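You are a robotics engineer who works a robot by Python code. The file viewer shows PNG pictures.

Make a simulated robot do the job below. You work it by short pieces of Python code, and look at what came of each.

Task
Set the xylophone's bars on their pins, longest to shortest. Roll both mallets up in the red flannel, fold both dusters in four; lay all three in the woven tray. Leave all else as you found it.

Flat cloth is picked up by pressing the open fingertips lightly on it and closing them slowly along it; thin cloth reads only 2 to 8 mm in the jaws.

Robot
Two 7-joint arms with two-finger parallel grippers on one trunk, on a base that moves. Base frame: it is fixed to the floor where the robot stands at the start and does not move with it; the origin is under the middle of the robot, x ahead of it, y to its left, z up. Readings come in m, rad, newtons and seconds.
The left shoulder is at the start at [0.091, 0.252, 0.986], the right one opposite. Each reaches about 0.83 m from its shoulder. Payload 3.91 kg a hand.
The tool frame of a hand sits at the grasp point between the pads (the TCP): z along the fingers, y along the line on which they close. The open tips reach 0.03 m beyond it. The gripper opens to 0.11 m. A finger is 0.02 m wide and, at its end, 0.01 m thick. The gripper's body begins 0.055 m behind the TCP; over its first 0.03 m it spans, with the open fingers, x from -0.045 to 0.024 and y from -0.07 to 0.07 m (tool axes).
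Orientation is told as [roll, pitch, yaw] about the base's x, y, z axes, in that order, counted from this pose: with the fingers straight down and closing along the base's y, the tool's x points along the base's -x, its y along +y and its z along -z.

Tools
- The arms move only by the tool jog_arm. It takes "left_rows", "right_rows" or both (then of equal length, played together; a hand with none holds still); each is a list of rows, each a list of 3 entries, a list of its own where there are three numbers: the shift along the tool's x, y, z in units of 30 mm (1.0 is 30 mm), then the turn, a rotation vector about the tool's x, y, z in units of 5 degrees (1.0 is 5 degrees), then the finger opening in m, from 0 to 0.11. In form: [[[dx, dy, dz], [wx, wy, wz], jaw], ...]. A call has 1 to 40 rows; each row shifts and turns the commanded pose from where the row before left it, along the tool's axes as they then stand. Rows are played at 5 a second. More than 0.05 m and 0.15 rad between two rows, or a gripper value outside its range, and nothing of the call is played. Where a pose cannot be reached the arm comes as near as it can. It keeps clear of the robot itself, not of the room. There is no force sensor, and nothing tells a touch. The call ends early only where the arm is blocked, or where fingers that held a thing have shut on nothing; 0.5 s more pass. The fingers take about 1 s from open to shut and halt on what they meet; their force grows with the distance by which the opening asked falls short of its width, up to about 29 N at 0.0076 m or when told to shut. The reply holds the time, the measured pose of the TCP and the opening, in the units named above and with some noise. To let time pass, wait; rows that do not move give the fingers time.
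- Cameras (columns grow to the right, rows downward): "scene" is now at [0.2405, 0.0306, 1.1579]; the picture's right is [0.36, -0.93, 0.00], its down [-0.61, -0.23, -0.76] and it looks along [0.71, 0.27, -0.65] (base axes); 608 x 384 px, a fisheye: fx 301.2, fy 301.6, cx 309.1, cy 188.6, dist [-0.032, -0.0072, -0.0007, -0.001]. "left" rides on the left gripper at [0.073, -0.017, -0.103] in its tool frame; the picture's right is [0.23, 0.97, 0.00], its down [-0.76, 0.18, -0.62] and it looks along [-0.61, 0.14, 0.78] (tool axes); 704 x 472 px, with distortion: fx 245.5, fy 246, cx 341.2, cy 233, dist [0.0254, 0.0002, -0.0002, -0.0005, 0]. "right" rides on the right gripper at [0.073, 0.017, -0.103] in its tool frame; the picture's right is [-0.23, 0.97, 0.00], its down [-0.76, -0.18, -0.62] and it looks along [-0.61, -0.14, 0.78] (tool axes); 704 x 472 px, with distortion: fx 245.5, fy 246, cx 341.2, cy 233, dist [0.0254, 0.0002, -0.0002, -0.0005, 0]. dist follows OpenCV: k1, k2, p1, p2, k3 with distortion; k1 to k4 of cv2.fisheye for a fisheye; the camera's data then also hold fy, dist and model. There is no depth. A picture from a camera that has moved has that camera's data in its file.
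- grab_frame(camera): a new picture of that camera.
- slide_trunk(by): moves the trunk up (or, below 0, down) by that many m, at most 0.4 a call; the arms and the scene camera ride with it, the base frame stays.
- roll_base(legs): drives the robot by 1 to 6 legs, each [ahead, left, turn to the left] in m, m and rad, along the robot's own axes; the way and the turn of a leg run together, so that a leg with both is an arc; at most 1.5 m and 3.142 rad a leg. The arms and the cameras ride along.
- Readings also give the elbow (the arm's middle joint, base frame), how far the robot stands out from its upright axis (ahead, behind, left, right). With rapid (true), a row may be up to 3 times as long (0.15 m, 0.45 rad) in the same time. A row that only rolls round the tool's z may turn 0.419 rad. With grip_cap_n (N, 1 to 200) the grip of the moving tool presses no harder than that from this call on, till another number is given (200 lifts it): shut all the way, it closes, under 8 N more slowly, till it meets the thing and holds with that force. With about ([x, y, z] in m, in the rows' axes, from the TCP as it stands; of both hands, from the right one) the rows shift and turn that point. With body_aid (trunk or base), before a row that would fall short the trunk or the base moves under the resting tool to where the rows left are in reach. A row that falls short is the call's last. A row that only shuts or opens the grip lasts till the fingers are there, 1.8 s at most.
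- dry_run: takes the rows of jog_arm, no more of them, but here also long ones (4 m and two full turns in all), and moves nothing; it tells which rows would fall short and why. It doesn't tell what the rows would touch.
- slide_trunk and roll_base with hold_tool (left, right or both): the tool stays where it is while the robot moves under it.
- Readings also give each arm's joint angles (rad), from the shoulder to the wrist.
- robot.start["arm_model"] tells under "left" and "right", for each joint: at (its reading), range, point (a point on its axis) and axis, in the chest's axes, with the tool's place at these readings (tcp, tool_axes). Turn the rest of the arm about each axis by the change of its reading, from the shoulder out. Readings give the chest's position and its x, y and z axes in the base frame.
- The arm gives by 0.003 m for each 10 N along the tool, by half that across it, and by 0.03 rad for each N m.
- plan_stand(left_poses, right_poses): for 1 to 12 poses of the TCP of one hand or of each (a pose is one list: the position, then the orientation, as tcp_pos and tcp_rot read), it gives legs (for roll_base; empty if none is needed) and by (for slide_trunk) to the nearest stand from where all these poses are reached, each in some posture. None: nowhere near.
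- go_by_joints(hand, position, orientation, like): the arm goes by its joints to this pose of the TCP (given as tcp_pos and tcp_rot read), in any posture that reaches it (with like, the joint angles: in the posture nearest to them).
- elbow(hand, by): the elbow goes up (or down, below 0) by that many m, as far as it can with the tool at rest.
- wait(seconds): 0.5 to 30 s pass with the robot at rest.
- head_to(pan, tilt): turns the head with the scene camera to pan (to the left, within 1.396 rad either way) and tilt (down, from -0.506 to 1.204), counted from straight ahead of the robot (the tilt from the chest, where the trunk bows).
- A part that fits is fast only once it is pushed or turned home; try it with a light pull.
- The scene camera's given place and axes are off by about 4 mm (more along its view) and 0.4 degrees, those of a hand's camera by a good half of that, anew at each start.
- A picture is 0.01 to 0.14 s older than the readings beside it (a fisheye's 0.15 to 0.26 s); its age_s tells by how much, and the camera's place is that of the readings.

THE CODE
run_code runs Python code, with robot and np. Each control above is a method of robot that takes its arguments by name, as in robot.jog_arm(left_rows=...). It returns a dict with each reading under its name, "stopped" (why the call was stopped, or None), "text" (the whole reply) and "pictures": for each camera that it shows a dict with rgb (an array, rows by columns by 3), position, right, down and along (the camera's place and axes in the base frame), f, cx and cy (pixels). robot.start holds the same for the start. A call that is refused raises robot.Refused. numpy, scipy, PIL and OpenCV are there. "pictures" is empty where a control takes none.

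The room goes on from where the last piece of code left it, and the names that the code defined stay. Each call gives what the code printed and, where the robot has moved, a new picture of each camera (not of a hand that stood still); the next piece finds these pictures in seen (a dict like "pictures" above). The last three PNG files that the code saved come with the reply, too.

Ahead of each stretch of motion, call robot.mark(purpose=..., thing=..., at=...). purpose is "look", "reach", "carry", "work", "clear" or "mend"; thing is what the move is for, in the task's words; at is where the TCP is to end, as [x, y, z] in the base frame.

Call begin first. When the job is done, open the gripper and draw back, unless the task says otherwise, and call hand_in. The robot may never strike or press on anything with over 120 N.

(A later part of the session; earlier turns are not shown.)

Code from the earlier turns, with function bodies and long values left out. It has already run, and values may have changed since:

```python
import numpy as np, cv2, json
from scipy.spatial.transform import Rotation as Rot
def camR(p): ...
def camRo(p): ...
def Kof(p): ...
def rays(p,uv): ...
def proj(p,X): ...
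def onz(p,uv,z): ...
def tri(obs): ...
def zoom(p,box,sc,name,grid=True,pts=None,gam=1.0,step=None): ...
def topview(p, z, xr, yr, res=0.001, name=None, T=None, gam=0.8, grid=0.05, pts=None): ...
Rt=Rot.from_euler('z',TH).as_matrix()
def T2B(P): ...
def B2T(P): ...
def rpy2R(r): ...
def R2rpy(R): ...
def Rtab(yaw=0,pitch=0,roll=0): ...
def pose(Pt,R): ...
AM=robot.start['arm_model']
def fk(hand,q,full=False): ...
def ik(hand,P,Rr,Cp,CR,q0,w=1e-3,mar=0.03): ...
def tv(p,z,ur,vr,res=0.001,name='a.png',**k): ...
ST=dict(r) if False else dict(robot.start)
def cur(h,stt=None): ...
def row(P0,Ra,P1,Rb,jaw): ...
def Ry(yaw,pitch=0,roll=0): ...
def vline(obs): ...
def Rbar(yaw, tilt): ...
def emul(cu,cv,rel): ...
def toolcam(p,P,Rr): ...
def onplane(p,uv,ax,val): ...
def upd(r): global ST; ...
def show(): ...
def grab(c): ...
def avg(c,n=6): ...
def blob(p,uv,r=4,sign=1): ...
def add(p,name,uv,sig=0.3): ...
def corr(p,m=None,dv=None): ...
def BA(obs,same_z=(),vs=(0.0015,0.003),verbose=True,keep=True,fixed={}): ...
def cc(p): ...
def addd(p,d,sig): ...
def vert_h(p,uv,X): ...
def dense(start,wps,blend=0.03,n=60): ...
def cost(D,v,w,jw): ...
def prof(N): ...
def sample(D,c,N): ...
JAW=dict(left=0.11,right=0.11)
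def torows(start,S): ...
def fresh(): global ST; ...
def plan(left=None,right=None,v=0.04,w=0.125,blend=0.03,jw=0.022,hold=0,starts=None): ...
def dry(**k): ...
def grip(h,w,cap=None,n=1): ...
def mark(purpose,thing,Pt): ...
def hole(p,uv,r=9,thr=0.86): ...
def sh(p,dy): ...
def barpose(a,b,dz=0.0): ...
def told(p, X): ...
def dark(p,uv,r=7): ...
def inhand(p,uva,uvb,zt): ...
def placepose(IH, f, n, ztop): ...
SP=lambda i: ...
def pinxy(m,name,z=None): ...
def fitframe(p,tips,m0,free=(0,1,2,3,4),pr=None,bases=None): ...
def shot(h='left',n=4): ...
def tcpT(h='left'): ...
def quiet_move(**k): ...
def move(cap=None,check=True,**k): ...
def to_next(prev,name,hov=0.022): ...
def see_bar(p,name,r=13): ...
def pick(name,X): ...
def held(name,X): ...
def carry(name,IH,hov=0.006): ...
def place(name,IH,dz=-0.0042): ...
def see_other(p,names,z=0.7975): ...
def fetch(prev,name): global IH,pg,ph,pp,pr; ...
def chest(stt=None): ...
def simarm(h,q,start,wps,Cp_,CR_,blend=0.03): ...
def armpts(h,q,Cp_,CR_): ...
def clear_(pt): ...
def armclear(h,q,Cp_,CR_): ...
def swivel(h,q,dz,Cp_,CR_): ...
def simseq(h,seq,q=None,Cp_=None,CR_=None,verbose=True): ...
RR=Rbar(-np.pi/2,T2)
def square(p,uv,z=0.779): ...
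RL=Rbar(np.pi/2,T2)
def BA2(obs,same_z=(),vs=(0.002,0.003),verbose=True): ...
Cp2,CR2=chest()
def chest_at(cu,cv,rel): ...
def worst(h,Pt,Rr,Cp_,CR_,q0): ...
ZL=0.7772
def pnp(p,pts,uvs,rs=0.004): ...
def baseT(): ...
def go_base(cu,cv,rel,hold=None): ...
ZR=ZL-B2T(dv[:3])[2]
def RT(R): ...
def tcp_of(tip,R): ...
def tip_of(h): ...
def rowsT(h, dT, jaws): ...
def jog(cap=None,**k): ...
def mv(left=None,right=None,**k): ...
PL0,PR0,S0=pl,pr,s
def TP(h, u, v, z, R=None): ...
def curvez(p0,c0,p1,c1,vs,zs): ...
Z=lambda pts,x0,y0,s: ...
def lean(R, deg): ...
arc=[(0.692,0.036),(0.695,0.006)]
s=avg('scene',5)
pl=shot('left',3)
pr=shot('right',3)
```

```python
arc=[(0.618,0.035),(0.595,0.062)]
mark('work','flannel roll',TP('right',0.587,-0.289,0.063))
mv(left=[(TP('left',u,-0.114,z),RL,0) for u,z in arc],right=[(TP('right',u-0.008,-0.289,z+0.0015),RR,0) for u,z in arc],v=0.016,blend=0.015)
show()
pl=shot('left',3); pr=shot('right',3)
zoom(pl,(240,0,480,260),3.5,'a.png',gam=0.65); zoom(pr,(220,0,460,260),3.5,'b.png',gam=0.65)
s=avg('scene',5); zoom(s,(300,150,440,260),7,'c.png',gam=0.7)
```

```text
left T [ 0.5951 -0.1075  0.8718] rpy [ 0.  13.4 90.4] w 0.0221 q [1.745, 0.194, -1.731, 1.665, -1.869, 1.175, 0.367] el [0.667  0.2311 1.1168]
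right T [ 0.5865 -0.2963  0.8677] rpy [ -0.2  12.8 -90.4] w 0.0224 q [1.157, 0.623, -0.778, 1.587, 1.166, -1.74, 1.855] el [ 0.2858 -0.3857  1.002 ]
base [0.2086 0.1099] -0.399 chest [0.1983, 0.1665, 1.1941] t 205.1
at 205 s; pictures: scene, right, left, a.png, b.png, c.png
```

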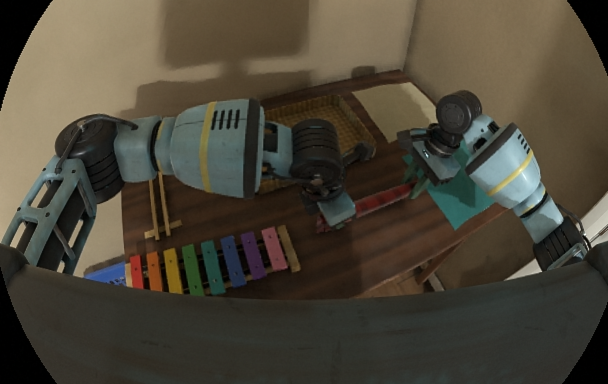

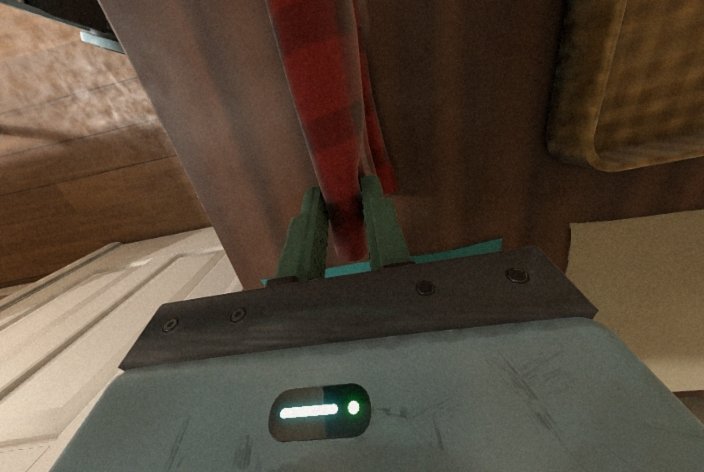

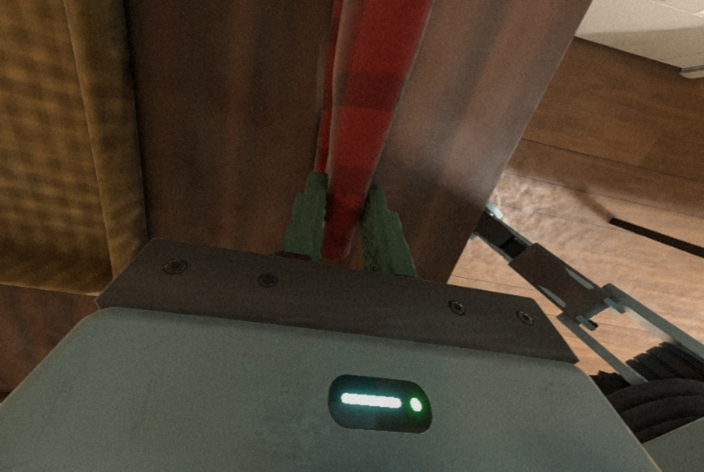

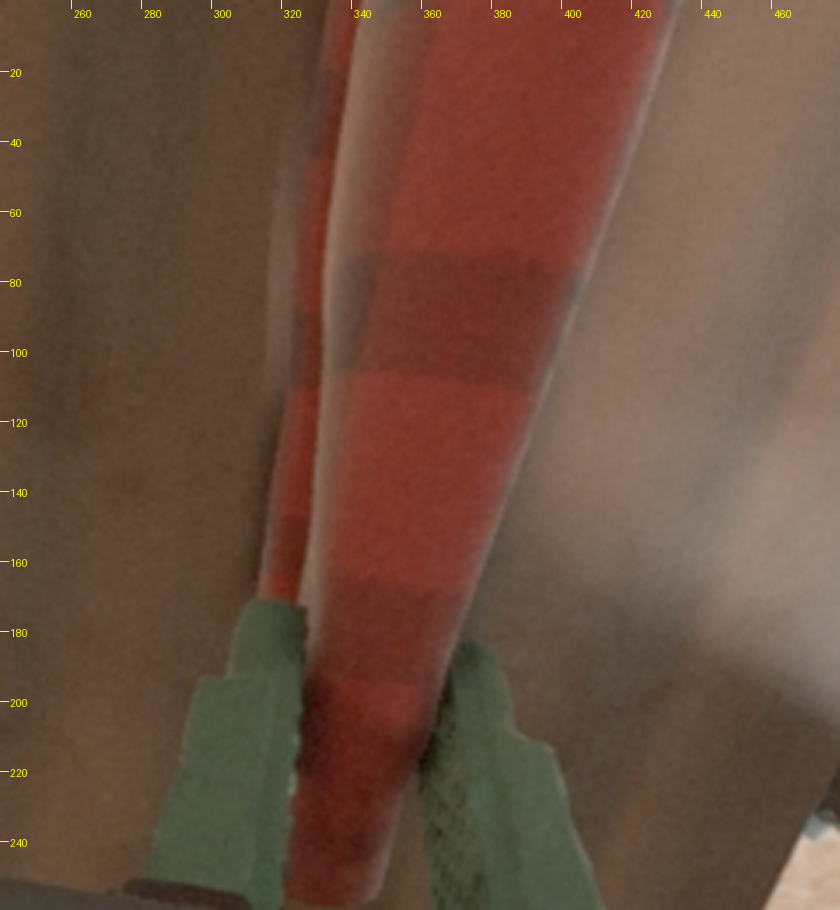

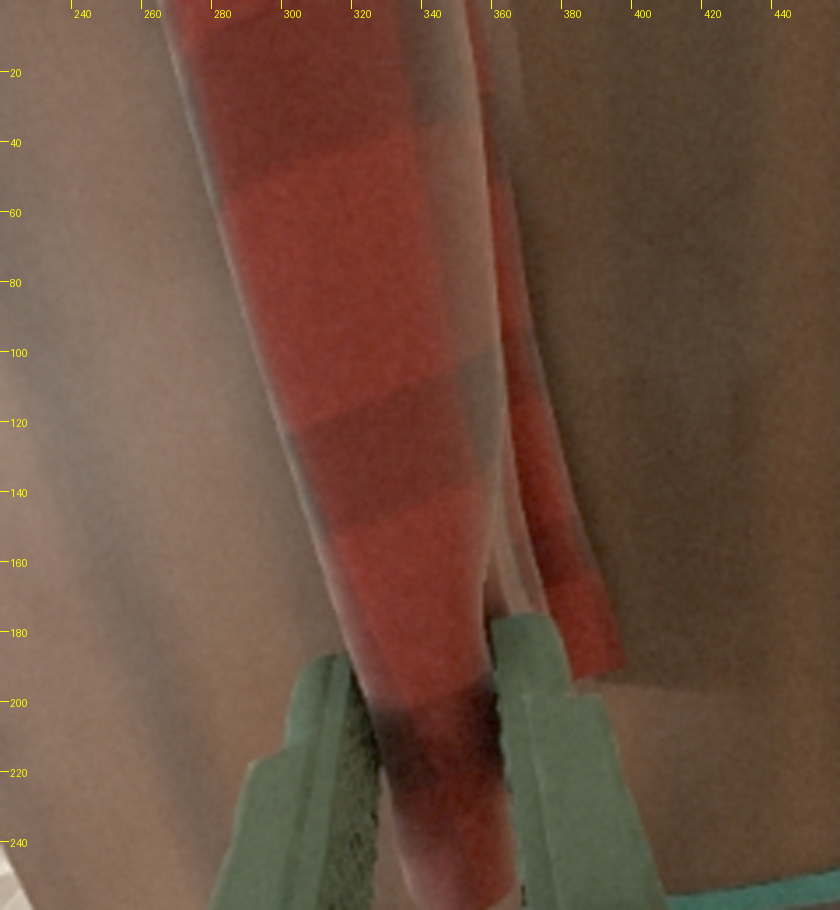

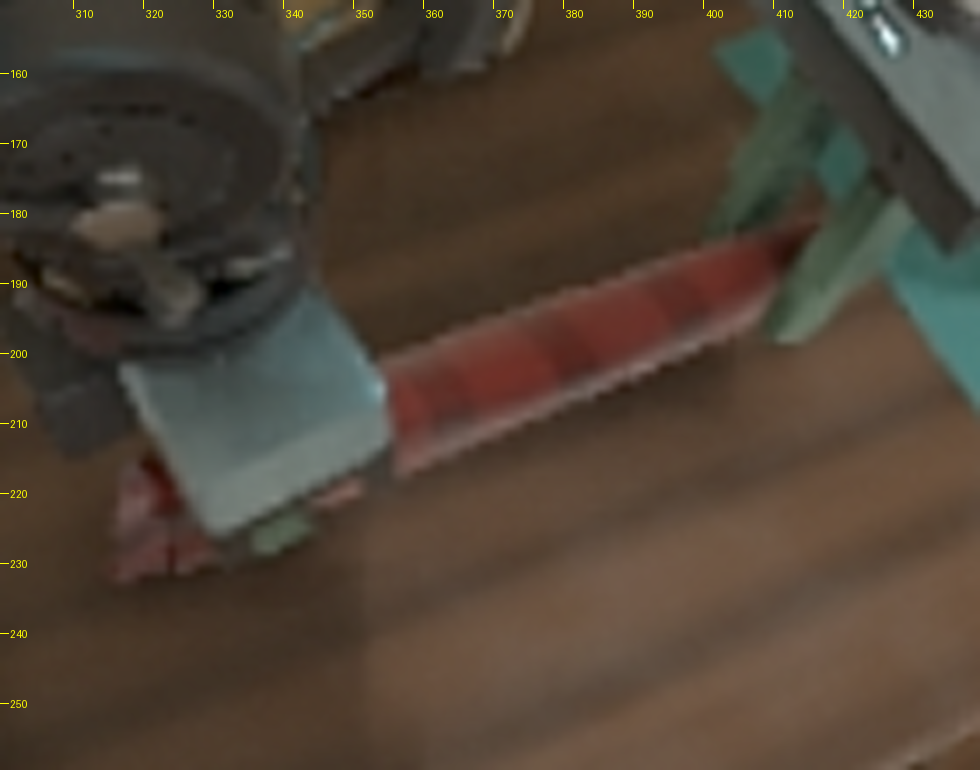

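```python
arc=[(0.600,0.046),(0.628,0.029),(0.660,0.015),(0.682,0.009)]
mark('work','flannel roll',TP('right',0.674,-0.289,0.009))
mv(left=[(TP('left',u,-0.114,z),RL,0) for u,z in arc],right=[(TP('right',u-0.008,-0.289,z+0.001),RR,0) for u,z in arc],v=0.013,blend=0.01)
show()
pl=shot('left',3); pr=shot('right',3)
zoom(pl,(260,0,520,280),3.3,'a.png',gam=0.65); zoom(pr,(180,0,440,280),3.3,'b.png',gam=0.65)
s=avg('scene',5); zoom(s,(290,140,430,250),7,'c.png',gam=0.7)
```

```text
left T [ 0.6816 -0.1067  0.819 ] rpy [ 0.  13.4 90.4] w 0.0221 q [1.663, 0.192, -1.73, 1.337, -1.805, 1.072, 0.037] el [0.6604 0.2334 1.09  ]
right T [ 0.6736 -0.2963  0.8136] rpy [ -0.1  13.  -90.1] w 0.0224 q [1.293, 0.358, -0.848, 1.044, 1.056, -1.593, 1.623] el [ 0.3656 -0.3308  1.009 ]
base [0.2086 0.1099] -0.399 chest [0.1982, 0.1666, 1.1941] t 207.8
at 208 s; pictures: scene, right, left, a.png, b.png, c.png
```

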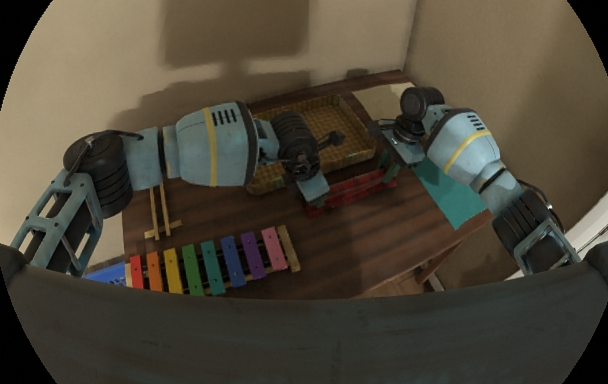

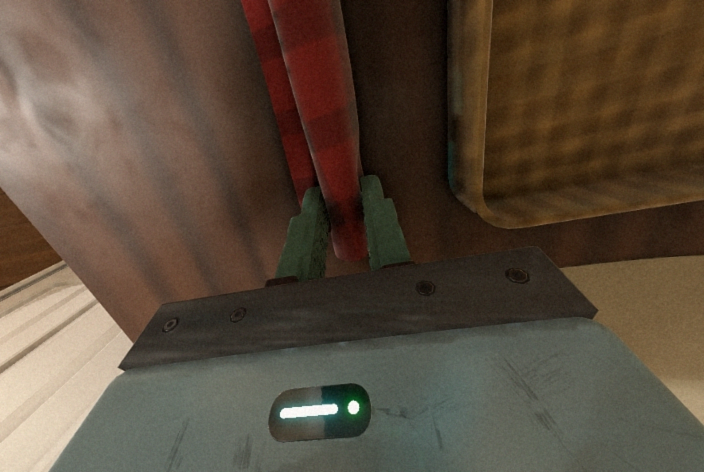

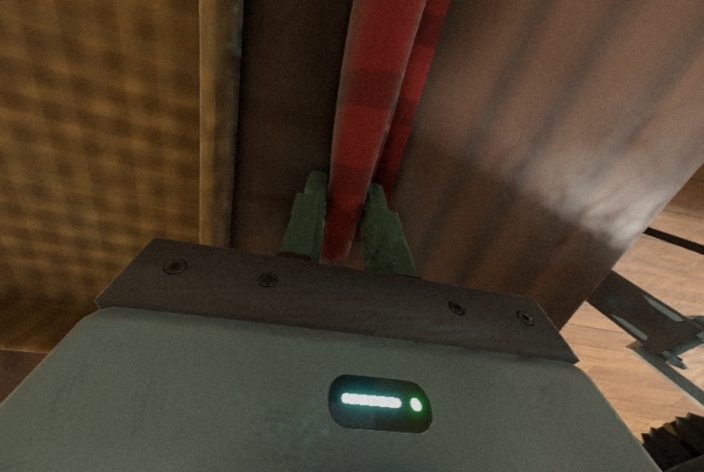

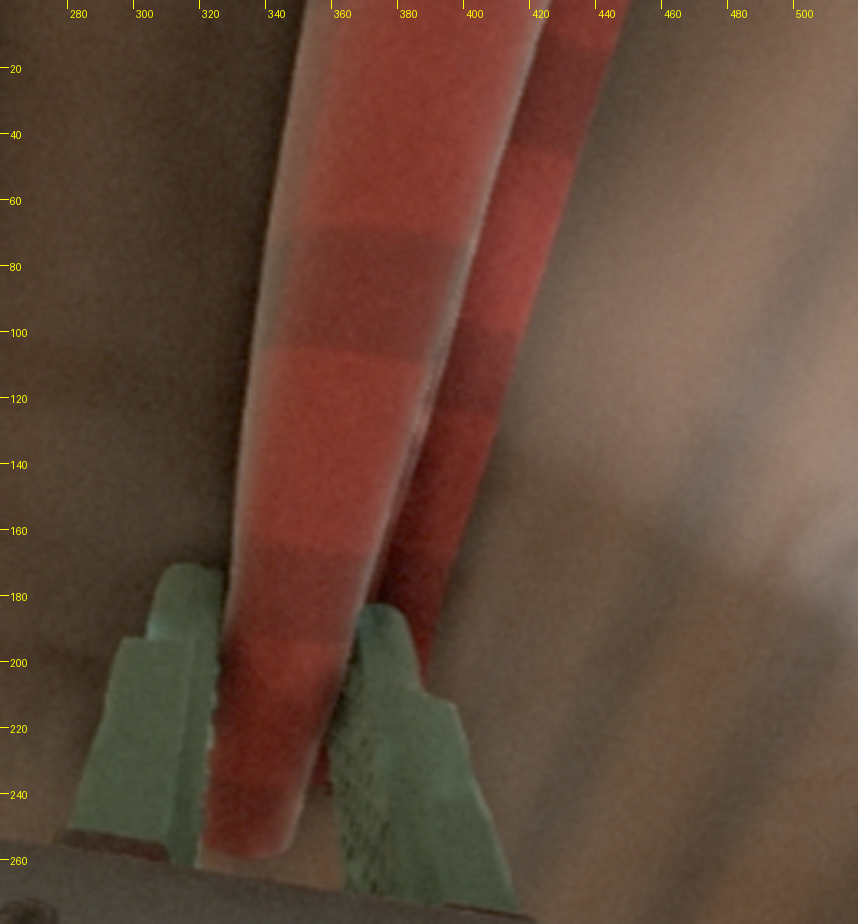

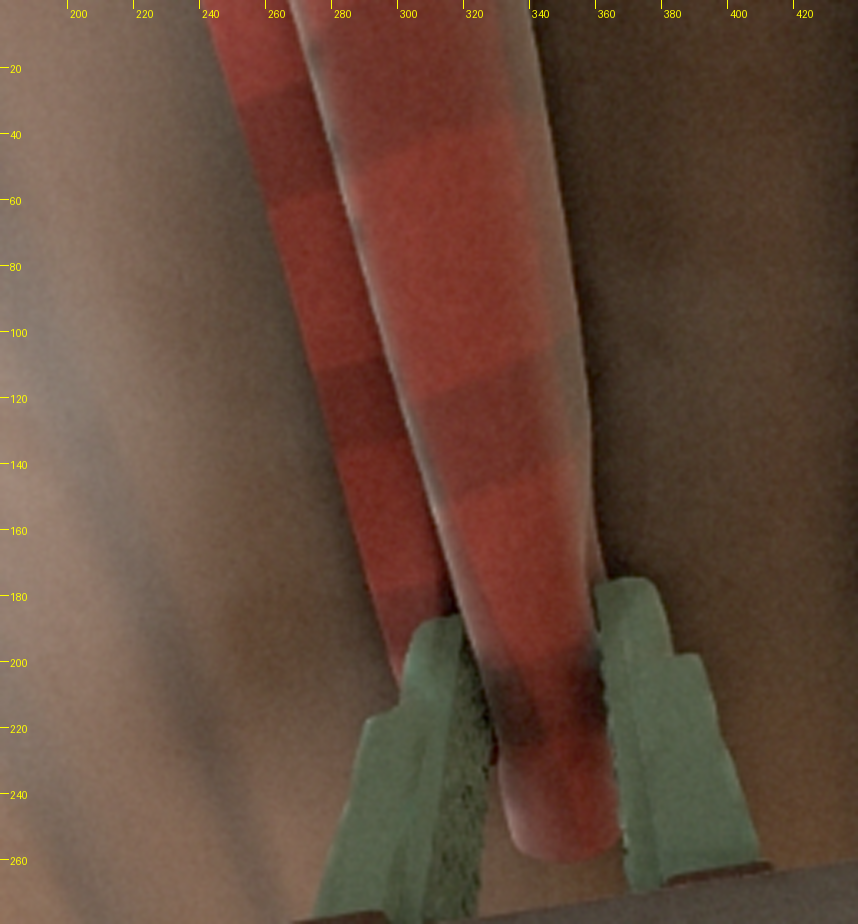

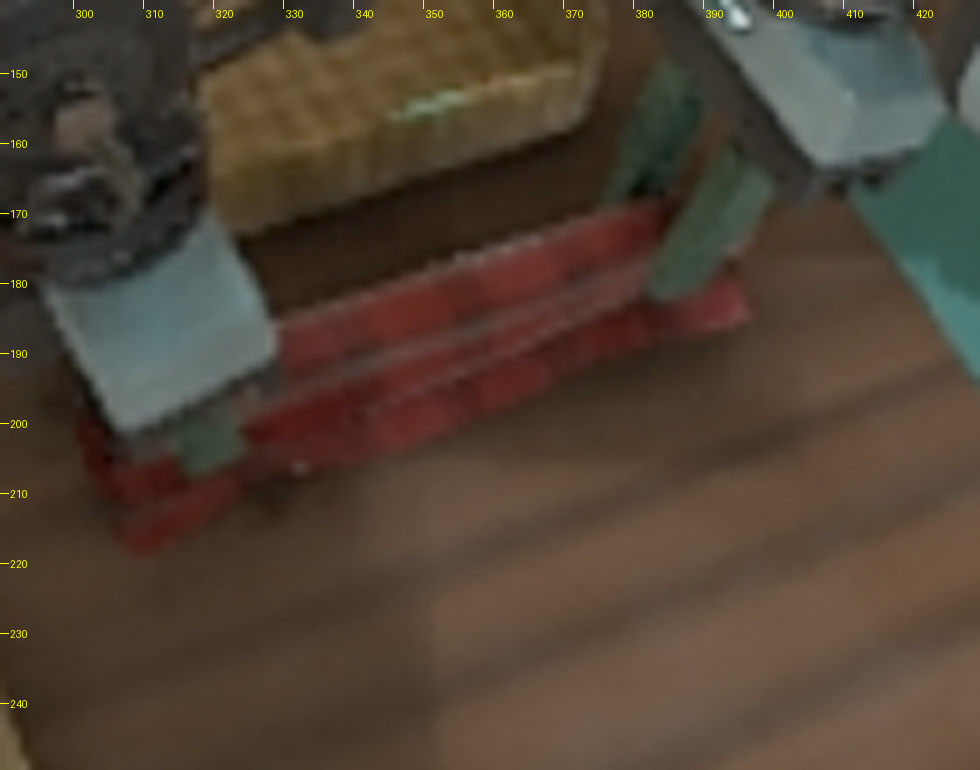

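```python
mark('work','flannel roll',TP('right',0.692,-0.289,0.003))
mv(left=[(TP('left',0.700,-0.114,0.003),RL,0)],right=[(TP('right',0.692,-0.289,0.0035),RR,0)],v=0.007)
show()
mark('clear','flannel roll',TP('right',0.692,-0.289,0.035))
JAW['left']=JAW['right']=0.022
mv(left=[(TP('left',0.700,-0.114,0.003),RL,0.036)],right=[(TP('right',0.692,-0.289,0.0035),RR,0.036)],jw=0.007,hold=1)
mv(left=[(TP('left',0.700,-0.114,0.04),RL,0.036)],right=[(TP('right',0.692,-0.289,0.04),RR,0.036)],v=0.02)
show()
pl=shot('left',3); pr=shot('right',3)
_=tv(corr(pl),ZL+0.012,(0.61,0.76),(-0.22,-0.04),0.0002,'a.png',gam=0.7)
_=tv(corr(pr),ZR+0.012,(0.61,0.76),(-0.35,-0.17),0.0002,'b.png',gam=0.7)
s=avg('scene',5); zoom(s,(290,140,430,250),7,'c.png',gam=0.7)
```

```text
left T [ 0.6996 -0.1077  0.8169] rpy [ 0.2 13.2 90.3] w 0.0221 q [1.658, 0.178, -1.716, 1.257, -1.772, 1.073, -0.042] el [0.6589 0.2287 1.089 ]
right T [ 0.6918 -0.2957  0.8079] rpy [  0.  13. -90.] w 0.0224 q [1.339, 0.29, -0.855, 0.894, 1.042, -1.557, 1.562] el [ 0.3861 -0.3155  1.0179]
base [0.2086 0.1099] -0.399 chest [0.1976, 0.1668, 1.1941] t 209.3
left T [ 0.6998 -0.1067  0.8489] rpy [-0.  13.  90.1] w 0.0346 q [1.721, 0.201, -1.717, 1.319, -1.735, 1.108, -0.014] el [0.6655 0.2338 1.1101]
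right T [ 0.6923 -0.296   0.8432] rpy [  0.   13.  -90.1] w 0.0346 q [1.374, 0.328, -0.871, 0.983, 1.086, -1.62, 1.621] el [ 0.3835 -0.3269  1.03  ]
base [0.2086 0.1099] -0.399 chest [0.198, 0.1666, 1.1946] t 212.7
at 213 s; pictures: scene, right, left, a.png, b.png, c.png
```

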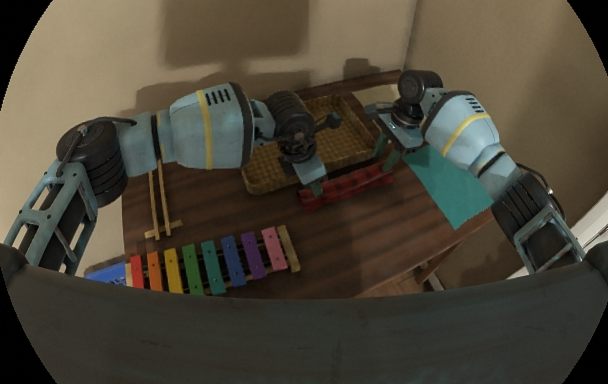

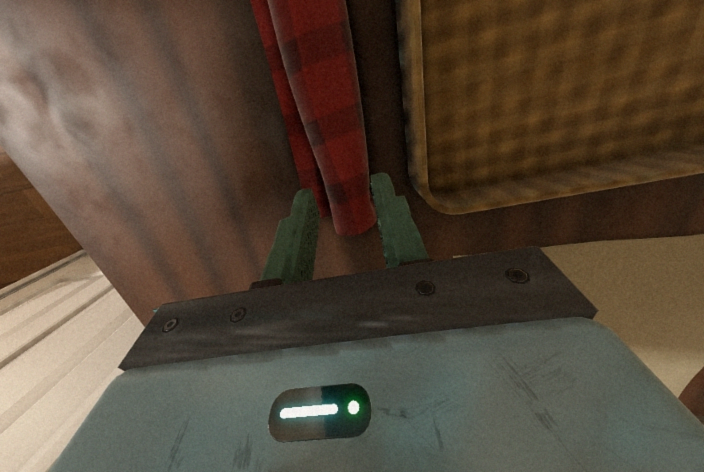

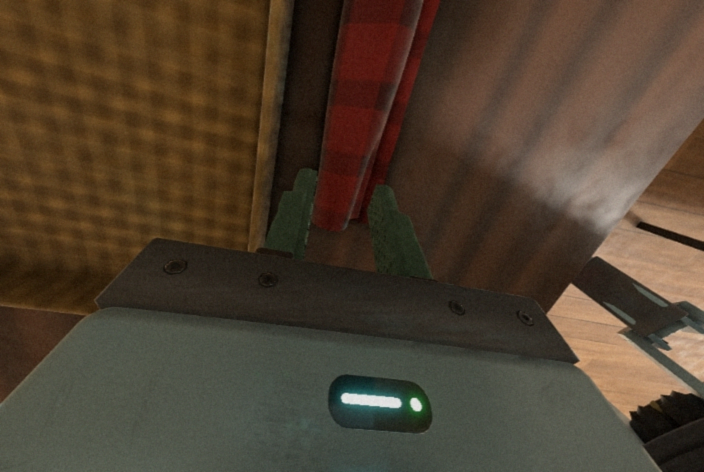

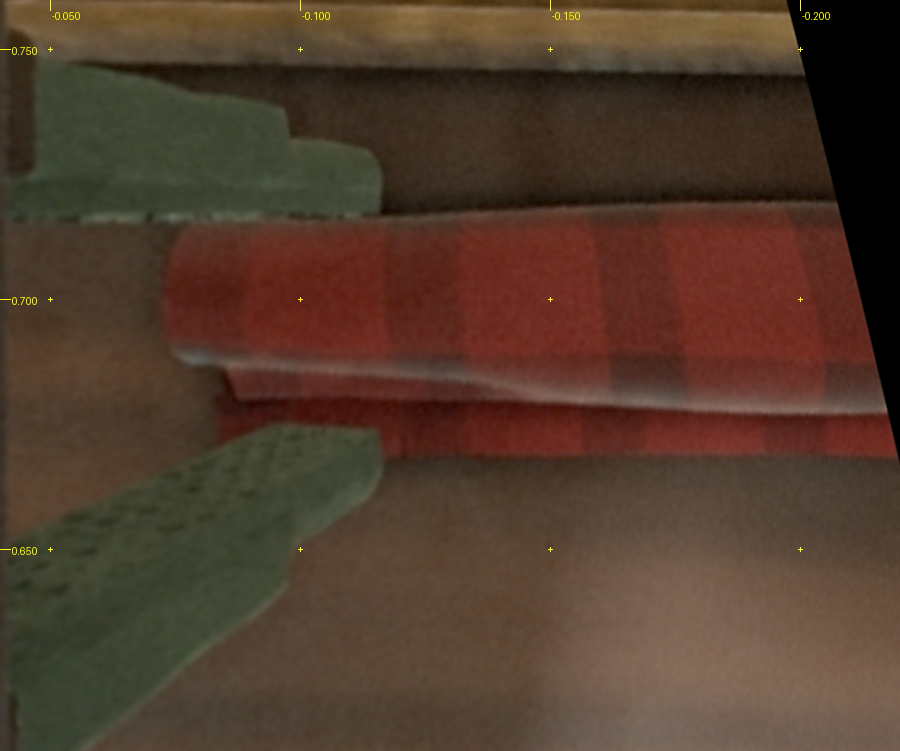

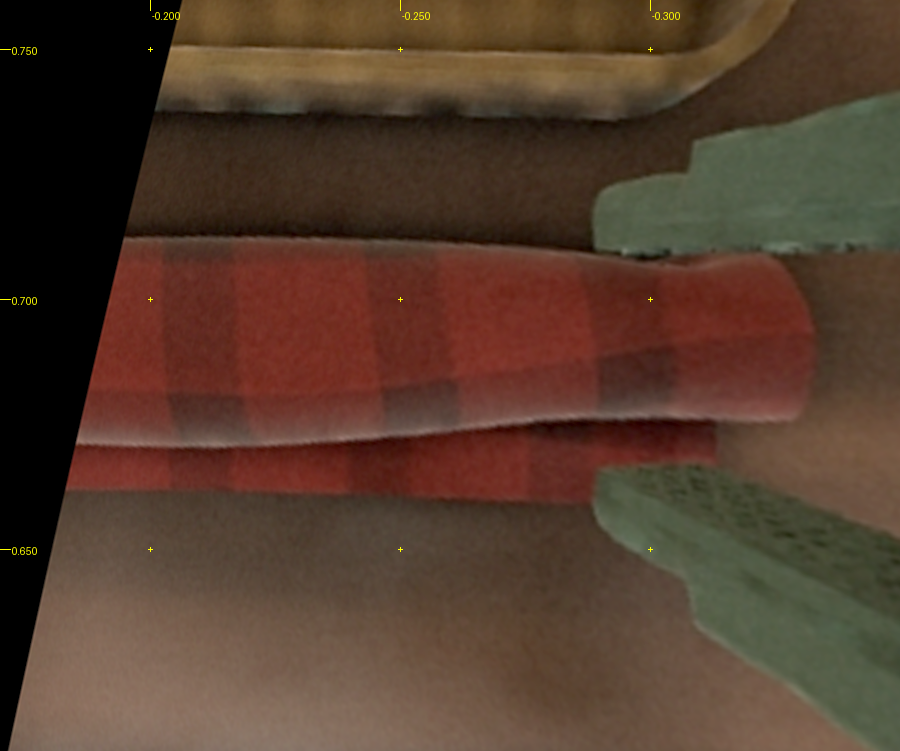

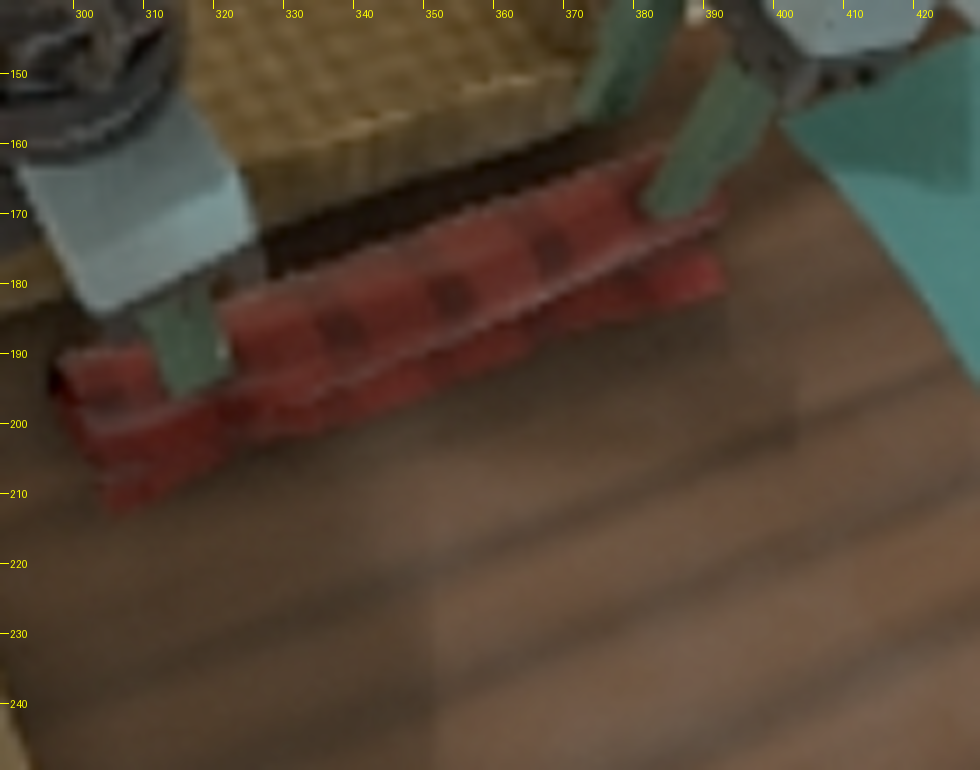

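```python
s=avg('scene',8)
_=tv(s,0.777,(0.42,1.12),(-0.70,0.06),0.0008,'a.png',gam=0.8)
_=tv(S0,0.777,(0.42,1.12),(-0.70,0.06),0.0008,'b.png',gam=0.8)
am=robot.start['arm_model']
for h in('left','right'):
    print(h,[np.round(j['range'],2).tolist() for j in (am[h]['joints'] if 'joints' in am[h] else am[h]) if isinstance(j,dict)])
print(ST['text'])
```

```text
left []
right []
time: 212.7
left_tcp_pos: [0.7001, 0.1049, 0.8489]
left_tcp_rot: [0.0, 0.227, 1.873]
left_gripper_width: 0.0346
left_joint angles: [1.721, 0.201, -1.717, 1.319, -1.735, 1.108, -0.014]
left_elbow: [0.5667, 0.42, 1.1101]
right_tcp_pos: [0.7489, -0.0782, 0.8432]
right_tcp_rot: [0.0, 0.227, -1.272]
right_gripper_width: 0.0346
right_joint angles: [1.374, 0.328, -0.871, 0.983, 1.086, -1.62, 1.621]
right_elbow: [0.463, -0.199, 1.03]
left joints allow a turn about the tool's z of: [2.967, -3.491]
right joints allow a turn about the tool's z of: [1.396, -4.538]
trunk travel left (down, up): [-0.445, 0.069]
robot x, y, heading: [0.1668, 0.1666, -0.099]
stands out: [0.68, 0.28, 0.36, 0.42]
chest position: [0.198, 0.1666, 1.1946]
chest axes: [[0.9272, -0.094, -0.3627], [0.1009, 0.9949, 0.0], [0.3608, -0.0366, 0.9319]]
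head pan, tilt: [0.0, 0.949]
at 213 s; pictures: a.png, b.png
```

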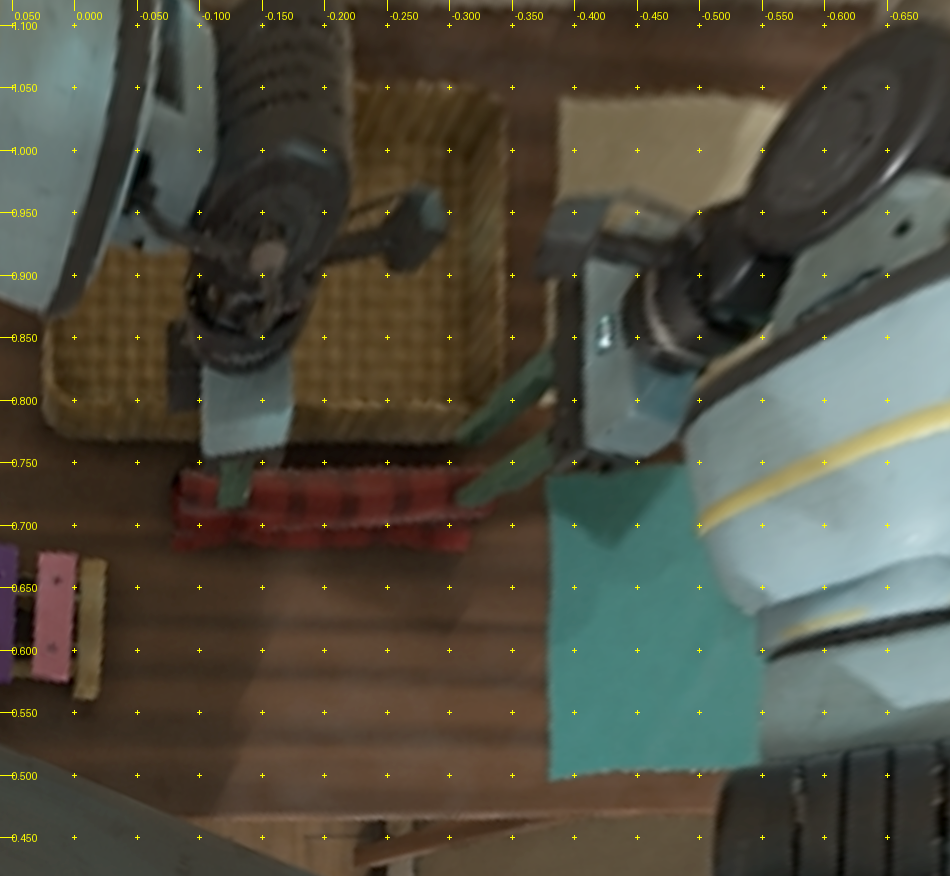

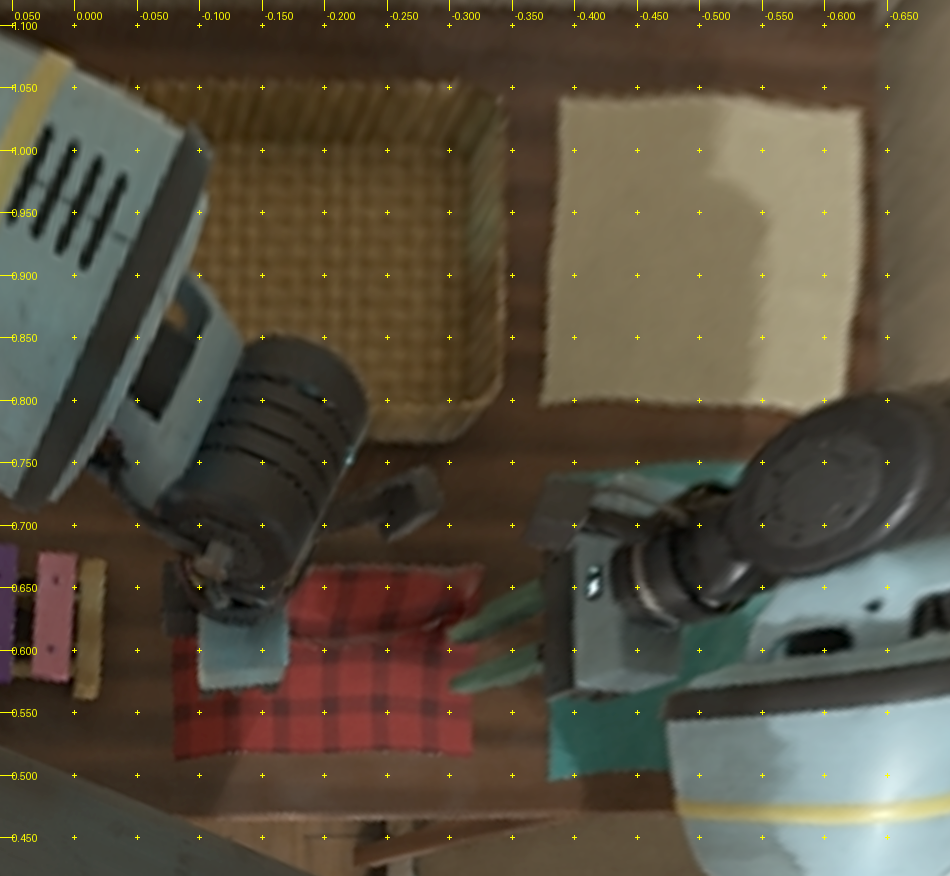

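```python
print({h:np.round(AM[h]['range'],2).tolist() for h in AM})
Cp_,CR_=chest()
for h in('left','right'): print(h,armpts(h,np.array(ST[h+'_joint angles']),Cp_,CR_).round(3))
print('chest ref',Cp2,Cp_)
RLd=Rbar(np.pi/2,np.radians(28)); RRd=Rbar(-np.pi/2,np.radians(-15))
def P6(tip,R): return [float(x) for x in np.r_[T2B(tcp_of(tip,R)),R2rpy(R)]]
Lp=[P6([u,-0.41,z],RLd) for u,z in((0.50,0.78),(0.62,0.90),(0.80,0.78))]
Rp=[P6([u,-0.585,z],RRd) for u,z in((0.50,0.78),(0.62,0.90),(0.80,0.78))]
r=robot.plan_stand(left_poses=Lp,right_poses=Rp); print(r['text'])
def endstand(legs):
    u,v,a=baseT()
    for dx,dy,da in legs:
        d=np.array([dx,dy,0.])
        if abs(da)>1e-3: d=d*np.sin(da/2)/(da/2)
        d=Rot.from_euler('z',a+da/2).apply(d); u+=d[0]; v+=d[1]; a+=da
    return np.round([u,v,a],3)
print({k:v for k,v in r.items() if k not in('text','pictures')})
```

```text
{'left': [[-1.15, 2.97], [-0.4, 2.57], [-2.57, 2.57], [0.03, 2.51], [-2.86, 2.86], [-2.01, 2.01], [-3.0, 3.0]], 'right': [[-1.15, 2.97], [-0.4, 2.57], [-2.57, 2.57], [0.03, 2.51], [-2.86, 2.86], [-2.01, 2.01], [-3.0, 3.0]]}
left [[ 0.354  0.325  1.187]
 [ 0.666  0.234  1.11 ]
 [ 0.7   -0.063  1.034]
 [ 0.7   -0.106  0.849]]
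right [[ 0.157 -0.139  1.187]
 [ 0.384 -0.328  1.03 ]
 [ 0.692 -0.339  1.029]
 [ 0.692 -0.296  0.844]]
chest ref [0.2545 0.1158 1.194 ] [0.198  0.1666 1.1946]
legs: [[0.3, -0.15, 0.0]]
by: 0.0
{'stopped': None, 'legs': [[0.3, -0.15, 0.0]], 'by': 0.0}
at 213 s; pictures: scene
```

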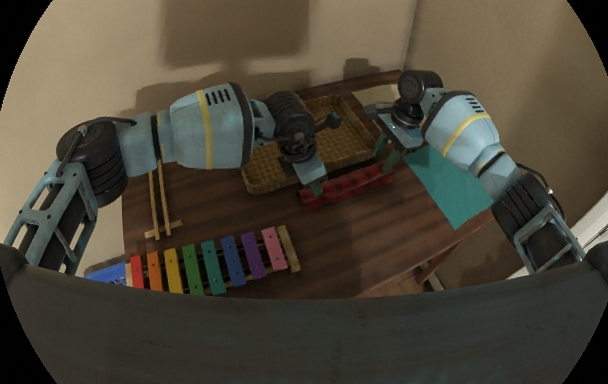

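```python
print(endstand([[0.3,-0.15,0]]))
def baseclear(cu,cv,rel):
    m=9
    for x in np.linspace(-0.28,0.24,8):
        for y in(-0.27,0.27):
            p=np.array([cu,cv])+Rot.from_euler('z',rel).apply([x,y,0])[:2]
            m=min(m,clear_(p),np.hypot(p[0]-0.497,p[1]-0.304)-0.03,np.hypot(p[0]-0.497,p[1]+0.59)-0.03)
    return m
def margin(h,q):
    rg=np.array(AM[h]['range']); return np.min(np.minimum(q-rg[:,0],rg[:,1]-q))
def evalstand(cu,cv,rel,tL=28,tR=-15,us=(0.80,0.65,0.50)):
    C=chest_at(cu,cv,rel); out=[]
    RLd=Rbar(np.pi/2,np.radians(tL)); RRd=Rbar(-np.pi/2,np.radians(tR))
    for h,R,v in(('left',RLd,-0.41),('right',RRd,-0.585)):
        q=np.array(ST[h+'_joint angles']); row=[]
        for u in us:
            q,e,_=ik(h,T2B(tcp_of([u,v,0.78],R)),R,*C,q,w=1e-4); S=armpts(h,q,*C); d=np.linalg.norm(S[2]-S[0])
            if h=='right':
                cl=[];qq=swivel(h,q,-0.2,*C); z0=armpts(h,qq,*C)[1,2]
                for _ in range(4): cl.append(armclear(h,qq,*C)); qq=swivel(h,qq,0.035,*C)
                row.append('d%.2f e%.3f z%.2f cl'%(d,e,z0)+'/'.join('%d'%(c*1000) for c in cl))
            else: row.append('d%.2f e%.3f m%.2f'%(d,e,margin(h,q)))
        out.append(' | '.join(row))
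    print((cu,cv,rel),'base %.3f'%baseclear(cu,cv,rel),'\n  L',out[0],'\n  R',out[1])
for st in[(0.427,-0.145,-0.4),(0.38,-0.12,-0.4),(0.34,-0.12,-0.4),(0.38,-0.08,-0.4),(0.36,-0.1,-0.6),(0.34,-0.13,-0.25),(0.38,-0.1,-0.25)]: evalstand(*st)
```

```text
[ 0.427 -0.145 -0.399]
(0.427, -0.145, -0.4) base 0.083 
  L d0.49 e0.000 m0.60 | d0.44 e0.000 m0.40 | d0.44 e0.000 m0.15 
  R d0.49 e0.000 z0.89 cl64/20/-24/-52 | d0.36 e0.000 z0.90 cl-12/-35/-70/-95 | d0.27 e0.000 z0.91 cl-23/-70/-70/-70
(0.38, -0.12, -0.4) base 0.098 
  L d0.53 e0.000 m0.54 | d0.47 e0.000 m0.43 | d0.45 e0.000 m0.19 
  R d0.54 e0.000 z0.92 cl64/64/64/64 | d0.41 e0.000 z0.89 cl-8/-20/-32/-60 | d0.30 e0.000 z0.89 cl-20/-67/-70/-70
(0.34, -0.12, -0.4) base 0.104 
  L d0.55 e0.000 m0.54 | d0.48 e0.000 m0.48 | d0.45 e0.000 m0.26 
  R d0.57 e0.000 z0.95 cl64/47/14/-3 | d0.44 e0.000 z0.87 cl64/-19/-33/-39 | d0.33 e0.000 z0.88 cl-25/-70/-70/-70
(0.38, -0.08, -0.4) base 0.100 
  L d0.56 e0.000 m0.42 | d0.50 e0.000 m0.32 | d0.49 e0.000 m0.09 
  R d0.55 e0.000 z0.93 cl64/62/32/10 | d0.43 e0.000 z0.87 cl64/64/64/64 | d0.33 e0.000 z0.91 cl-23/-55/-70/-70
(0.36, -0.1, -0.6) base 0.112 
  L d0.51 e0.000 m0.76 | d0.45 e0.000 m0.47 | d0.44 e0.000 m0.29 
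  R d0.61 e0.000 z0.99 cl64/64/64/64 | d0.48 e0.000 z0.89 cl64/-16/-35/-38 | d0.37 e0.000 z0.85 cl63/-25/-67/-70
(0.34, -0.13, -0.25) base 0.109 
  L d0.58 e0.000 m0.36 | d0.50 e0.000 m0.35 | d0.46 e0.000 m0.17 
  R d0.53 e0.000 z0.92 cl64/64/64/64 | d0.40 e0.000 z0.90 cl-15/-21/-53/-79 | d0.30 e0.000 z0.91 cl-61/-70/-70/-74
(0.38, -0.1, -0.25) base 0.120 
  L d0.58 e0.000 m0.28 | d0.51 e0.000 m0.22 | d0.49 e0.000 m0.03 
  R d0.51 e0.000 z0.90 cl64/64/64/64 | d0.39 e0.000 z0.88 cl6/-18/-18/-42 | d0.29 e0.000 z1.16 cl-98/-105/-101/-86
at 213 s; pictures: none, as the robot has not moved
```

```python
def shoulders(cu,cv,rel):
    f=np.array([np.cos(rel),np.sin(rel),0]); l=np.array([-np.sin(rel),np.cos(rel),0]); m=np.array([cu,cv,1.187])+0.049*f
    return m+0.252*l,m-0.252*l
L1,L2=0.334,0.31
def elbowpos(S,W,psi,side):
    d=W-S; n=np.linalg.norm(d); e=d/n; a=(L1**2-L2**2+n*n)/(2*n); r=np.sqrt(max(L1**2-a*a,0))
    dn=np.array([0,0,-1.])+e*e[2]; dn/=np.linalg.norm(dn); out=np.cross(e,[0,0,1.]); out/=np.linalg.norm(out)
    return S+a*e+r*(np.cos(psi)*dn+side*np.sin(psi)*out)
def rclear(S,W,psi):
    E=elbowpos(S,W,psi,1); return min(clear_(a+(b-a)*s)-0.07 for a,b in((S,E),(E,W)) for s in np.linspace(0,1,6))
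def wrist(tip,lu=0,lv=0):
    z=np.array([-np.tan(np.radians(lu)),np.tan(np.radians(lv)),1]); return np.array(tip)+0.22*z/np.linalg.norm(z)
teal=dict(L=[wrist([0.70,-0.395,0.78]),wrist([0.70,-0.45,0.78],0,15),wrist([0.70,-0.33,0.89])],R=[wrist([0.515,-0.395,0.78],12),wrist([0.515,-0.45,0.78],12,15),wrist([0.515,-0.33,0.89],12)])
beig=dict(L=[wrist([0.995,-0.395,0.78],18),wrist([0.995,-0.47,0.78],18,15),wrist([0.995,-0.35,0.89],18)],R=[wrist([0.81,-0.39,0.78],28),wrist([0.81,-0.465,0.78],28,15),wrist([0.81,-0.35,0.89],28)])
def score(st,job):
    Sl,Sr=shoulders(*st)
    dl=[np.linalg.norm(w-Sl) for w in job['L']]; dr=[np.linalg.norm(w-Sr) for w in job['R']]
    return max(dl),max(dr),min(dr),min(rclear(Sr,w,np.radians(35)) for w in job['R']),min(rclear(Sr,w,np.radians(55)) for w in job['R']),baseclear(*st)
for nm,job in(('teal',teal),('beige',beig)):
    res=[]
    for cu in np.arange(0.24,0.44,0.03):
        for cv in np.arange(-0.2,0.08,0.03):
            for rel in np.arange(-1.0,-0.1,0.1):
                s_=score((cu,cv,rel),job)
                if s_[0]<0.61 and s_[1]<0.61 and s_[2]>0.30 and s_[5]>0.03: res.append((round(cu,2),round(cv,2),round(rel,1))+tuple(np.round(s_,3)))
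    res.sort(key=lambda x:-x[7]); print(nm,len(res))
    for x in res[:14]: print([float(y) for y in x])
```

```text
teal 94
[0.42, 0.07, -1.0, 0.592, 0.422, 0.334, 0.13, 0.099, 0.052]
[0.24, 0.04, -1.0, 0.605, 0.528, 0.465, 0.106, 0.073, 0.063]
[0.42, 0.04, -1.0, 0.564, 0.402, 0.315, 0.121, 0.07, 0.037]
[0.27, 0.04, -1.0, 0.594, 0.505, 0.438, 0.106, 0.067, 0.041]
[0.24, 0.01, -1.0, 0.579, 0.514, 0.453, 0.097, 0.05, 0.078]
[0.27, 0.01, -1.0, 0.568, 0.49, 0.426, 0.097, 0.043, 0.05]
[0.24, 0.01, -0.9, 0.603, 0.491, 0.43, 0.089, 0.031, 0.085]
[0.24, -0.02, -1.0, 0.553, 0.502, 0.443, 0.084, 0.027, 0.091]
[0.27, 0.01, -0.9, 0.592, 0.467, 0.402, 0.087, 0.025, 0.066]
[0.3, 0.01, -0.9, 0.582, 0.444, 0.375, 0.085, 0.021, 0.041]
[0.27, -0.02, -1.0, 0.542, 0.477, 0.415, 0.08, 0.019, 0.068]
[0.3, -0.02, -1.0, 0.532, 0.453, 0.388, 0.077, 0.013, 0.049]
[0.24, -0.02, -0.9, 0.577, 0.479, 0.421, 0.069, 0.009, 0.108]
[0.3, 0.01, -0.8, 0.606, 0.422, 0.351, 0.073, 0.006, 0.048]
beige 47
[0.36, -0.08, -1.0, 0.58, 0.599, 0.55, 0.107, 0.082, 0.031]
[0.36, -0.11, -1.0, 0.558, 0.592, 0.546, 0.089, 0.066, 0.039]
[0.36, -0.08, -0.9, 0.604, 0.578, 0.529, 0.09, 0.065, 0.047]
[0.33, -0.11, -0.9, 0.599, 0.598, 0.555, 0.081, 0.06, 0.074]
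[0.36, -0.11, -0.9, 0.581, 0.571, 0.526, 0.073, 0.048, 0.07]
[0.36, -0.14, -1.0, 0.537, 0.586, 0.543, 0.069, 0.047, 0.052]
[0.39, -0.11, -0.9, 0.564, 0.544, 0.496, 0.069, 0.042, 0.045]
[0.33, -0.14, -0.9, 0.579, 0.594, 0.553, 0.061, 0.041, 0.044]
[0.39, -0.14, -1.0, 0.519, 0.559, 0.514, 0.063, 0.039, 0.04]
[0.42, -0.11, -0.7, 0.596, 0.475, 0.425, 0.054, 0.038, 0.066]
[0.42, -0.11, -0.8, 0.572, 0.496, 0.446, 0.059, 0.037, 0.052]
[0.36, -0.11, -0.8, 0.605, 0.55, 0.505, 0.06, 0.036, 0.077]
[0.42, -0.14, -1.0, 0.502, 0.532, 0.484, 0.06, 0.036, 0.033]
[0.39, -0.11, -0.8, 0.588, 0.523, 0.476, 0.058, 0.035, 0.067]
at 213 s; pictures: none, as the robot has not moved
```

```python
def RY(yaw,lu=0,lv=0):
    # yaw (deg) in the table frame, then wrist leaned toward the robot (lu) and to the left (lv)
    R=Rtab(np.radians(yaw))
    return Rot.from_rotvec(Rt@np.array([-np.radians(lv),0,0])).as_matrix()@lean(R,lu)
def psi_of(h,q,C):
    S,E,W,_=armpts(h,q,*C); e=(W-S)/np.linalg.norm(W-S); dn=np.array([0,0,-1.])+e*e[2]; dn/=np.linalg.norm(dn); out=np.cross(e,[0,0,1.]); out/=np.linalg.norm(out)
    return np.degrees(np.arctan2((E-S)@out,(E-S)@dn))
def simbase(h,q,st0,st1,n=10):
    C=chest_at(*st0); P,R=fk(h,q); P=C[0]+C[1]@P; R=C[1]@R; cl=9; em=0
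    for s in np.linspace(0,1,n+1)[1:]:
        C=chest_at(*(np.array(st0)*(1-s)+np.array(st1)*s)); q,e,_=ik(h,P,R,*C,q,w=1e-4); cl=min(cl,armclear(h,q,*C)); em=max(em,e)
    print(h[0],'base q',q.round(2),'el',armpts(h,q,*C)[1].round(2),'clear %.3f err %.3f psi %.0f'%(cl,em,psi_of(h,q,C))); return q
print(RT(RY(0,20,0))[:,2].round(2),RT(RY(0,0,20))[:,2].round(2), RT(RY(180,20,0))[:,0].round(2))
ST1=(0.23,0.01,-1.02); C1=chest_at(*ST1); print('base clear',[round(baseclear(*(np.array(baseT())*(1-s)+np.array(ST1)*s)),3) for s in(0,.25,.5,.75,1)])
def W_(h,u,v,z,R): return (TP(h,u,v,z,R),R)
q=simseq('right',[W_('right',0.53,-0.36,0.07,RY(-140,15,0))]); print(psi_of('right',q,chest()))
q=simbase('right',q,baseT(),ST1)
q=simseq('right',[W_('right',0.508,-0.391,0.03,RY(-180,20)),W_('right',0.508,-0.391,0,RY(-180,20)),W_('right',0.508,-0.30,0.085,RY(-180,20)),W_('right',0.508,-0.467,0.02,RY(-180,20))],q,*C1); print(psi_of('right',q,C1))
q=simseq('left',[W_('left',0.72,-0.20,0.08,RY(50,0,10))])
q=simbase('left',q,baseT(),ST1)
q=simseq('left',[W_('left',0.70,-0.391,0.03,RY(0,5)),W_('left',0.70,-0.391,0,RY(0,5)),W_('left',0.70,-0.30,0.085,RY(0,5)),W_('left',0.70,-0.467,0.02,RY(0,5,15))],q,*C1)
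```

```text
[ 0.34  0.   -0.94] [ 0.   -0.34 -0.94] [ 0.94 -0.    0.34]
base clear [np.float64(0.002), np.float64(0.044), np.float64(0.072), np.float64(0.086), np.float64(0.083)]
r [ 0.522 -0.36   0.873] q [ 0.85  0.89 -0.57  1.96  0.95 -1.55  2.71] el [ 0.17 -0.42  1.  ] clear 0.054 err 0.000
61.166013294650625
r base q [ 1.2   0.08 -1.04  1.58  0.75 -1.65  2.57] el [ 0.17 -0.38  0.97] clear 0.054 err 0.000 psi 44
r [ 0.498 -0.391  0.832] q [ 0.93  0.05 -0.76  1.61  0.5  -1.63  2.98] el [ 0.15 -0.33  0.92] clear 0.088 err 0.000
r [ 0.498 -0.391  0.802] q [ 0.9   0.05 -0.78  1.56  0.48 -1.55  2.96] el [ 0.14 -0.32  0.91] clear 0.106 err 0.000
r [ 0.498 -0.3    0.887] q [ 0.76 -0.18 -0.72  1.85  0.23 -1.91  2.98] el [ 0.18 -0.25  0.9 ] clear 0.108 err 0.000
r [ 0.498 -0.467  0.822] q [ 0.95 -0.05 -0.5   1.39  0.4  -1.61  2.69] el [ 0.17 -0.32  0.92] clear 0.061 err 0.000
13.937596871978842
l [ 0.72  -0.195  0.89 ] q [ 1.77 -0.17 -1.66  0.73 -1.59  1.24 -0.97] el [0.61 0.12 1.13] clear 0.315 err 0.000
l base q [ 1.83  1.16 -1.8   2.07 -1.84  1.14 -0.28] el [0.8  0.12 1.16] clear 0.225 err 0.000 psi -99
l [ 0.697 -0.391  0.84 ] q [ 1.8   0.44 -1.83  1.24 -1.68  1.25 -1.27] el [ 0.73 -0.1   1.13] clear 0.202 err 0.000
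l [ 0.697 -0.391  0.81 ] q [ 1.75  0.41 -1.84  1.18 -1.7   1.2  -1.29] el [ 0.72 -0.11  1.12] clear 0.202 err 0.000
l [ 0.697 -0.3    0.895] q [ 1.92  0.74 -1.84  1.72 -1.72  1.33 -1.1 ] el [ 0.78 -0.02  1.17] clear 0.202 err 0.000
l [ 0.697 -0.459  0.829] q [ 1.74  0.36 -1.78  1.09 -1.78  1.   -1.28] el [ 0.71 -0.12  1.11] clear 0.183 err 0.000
at 213 s; pictures: none, as the robot has not moved
```

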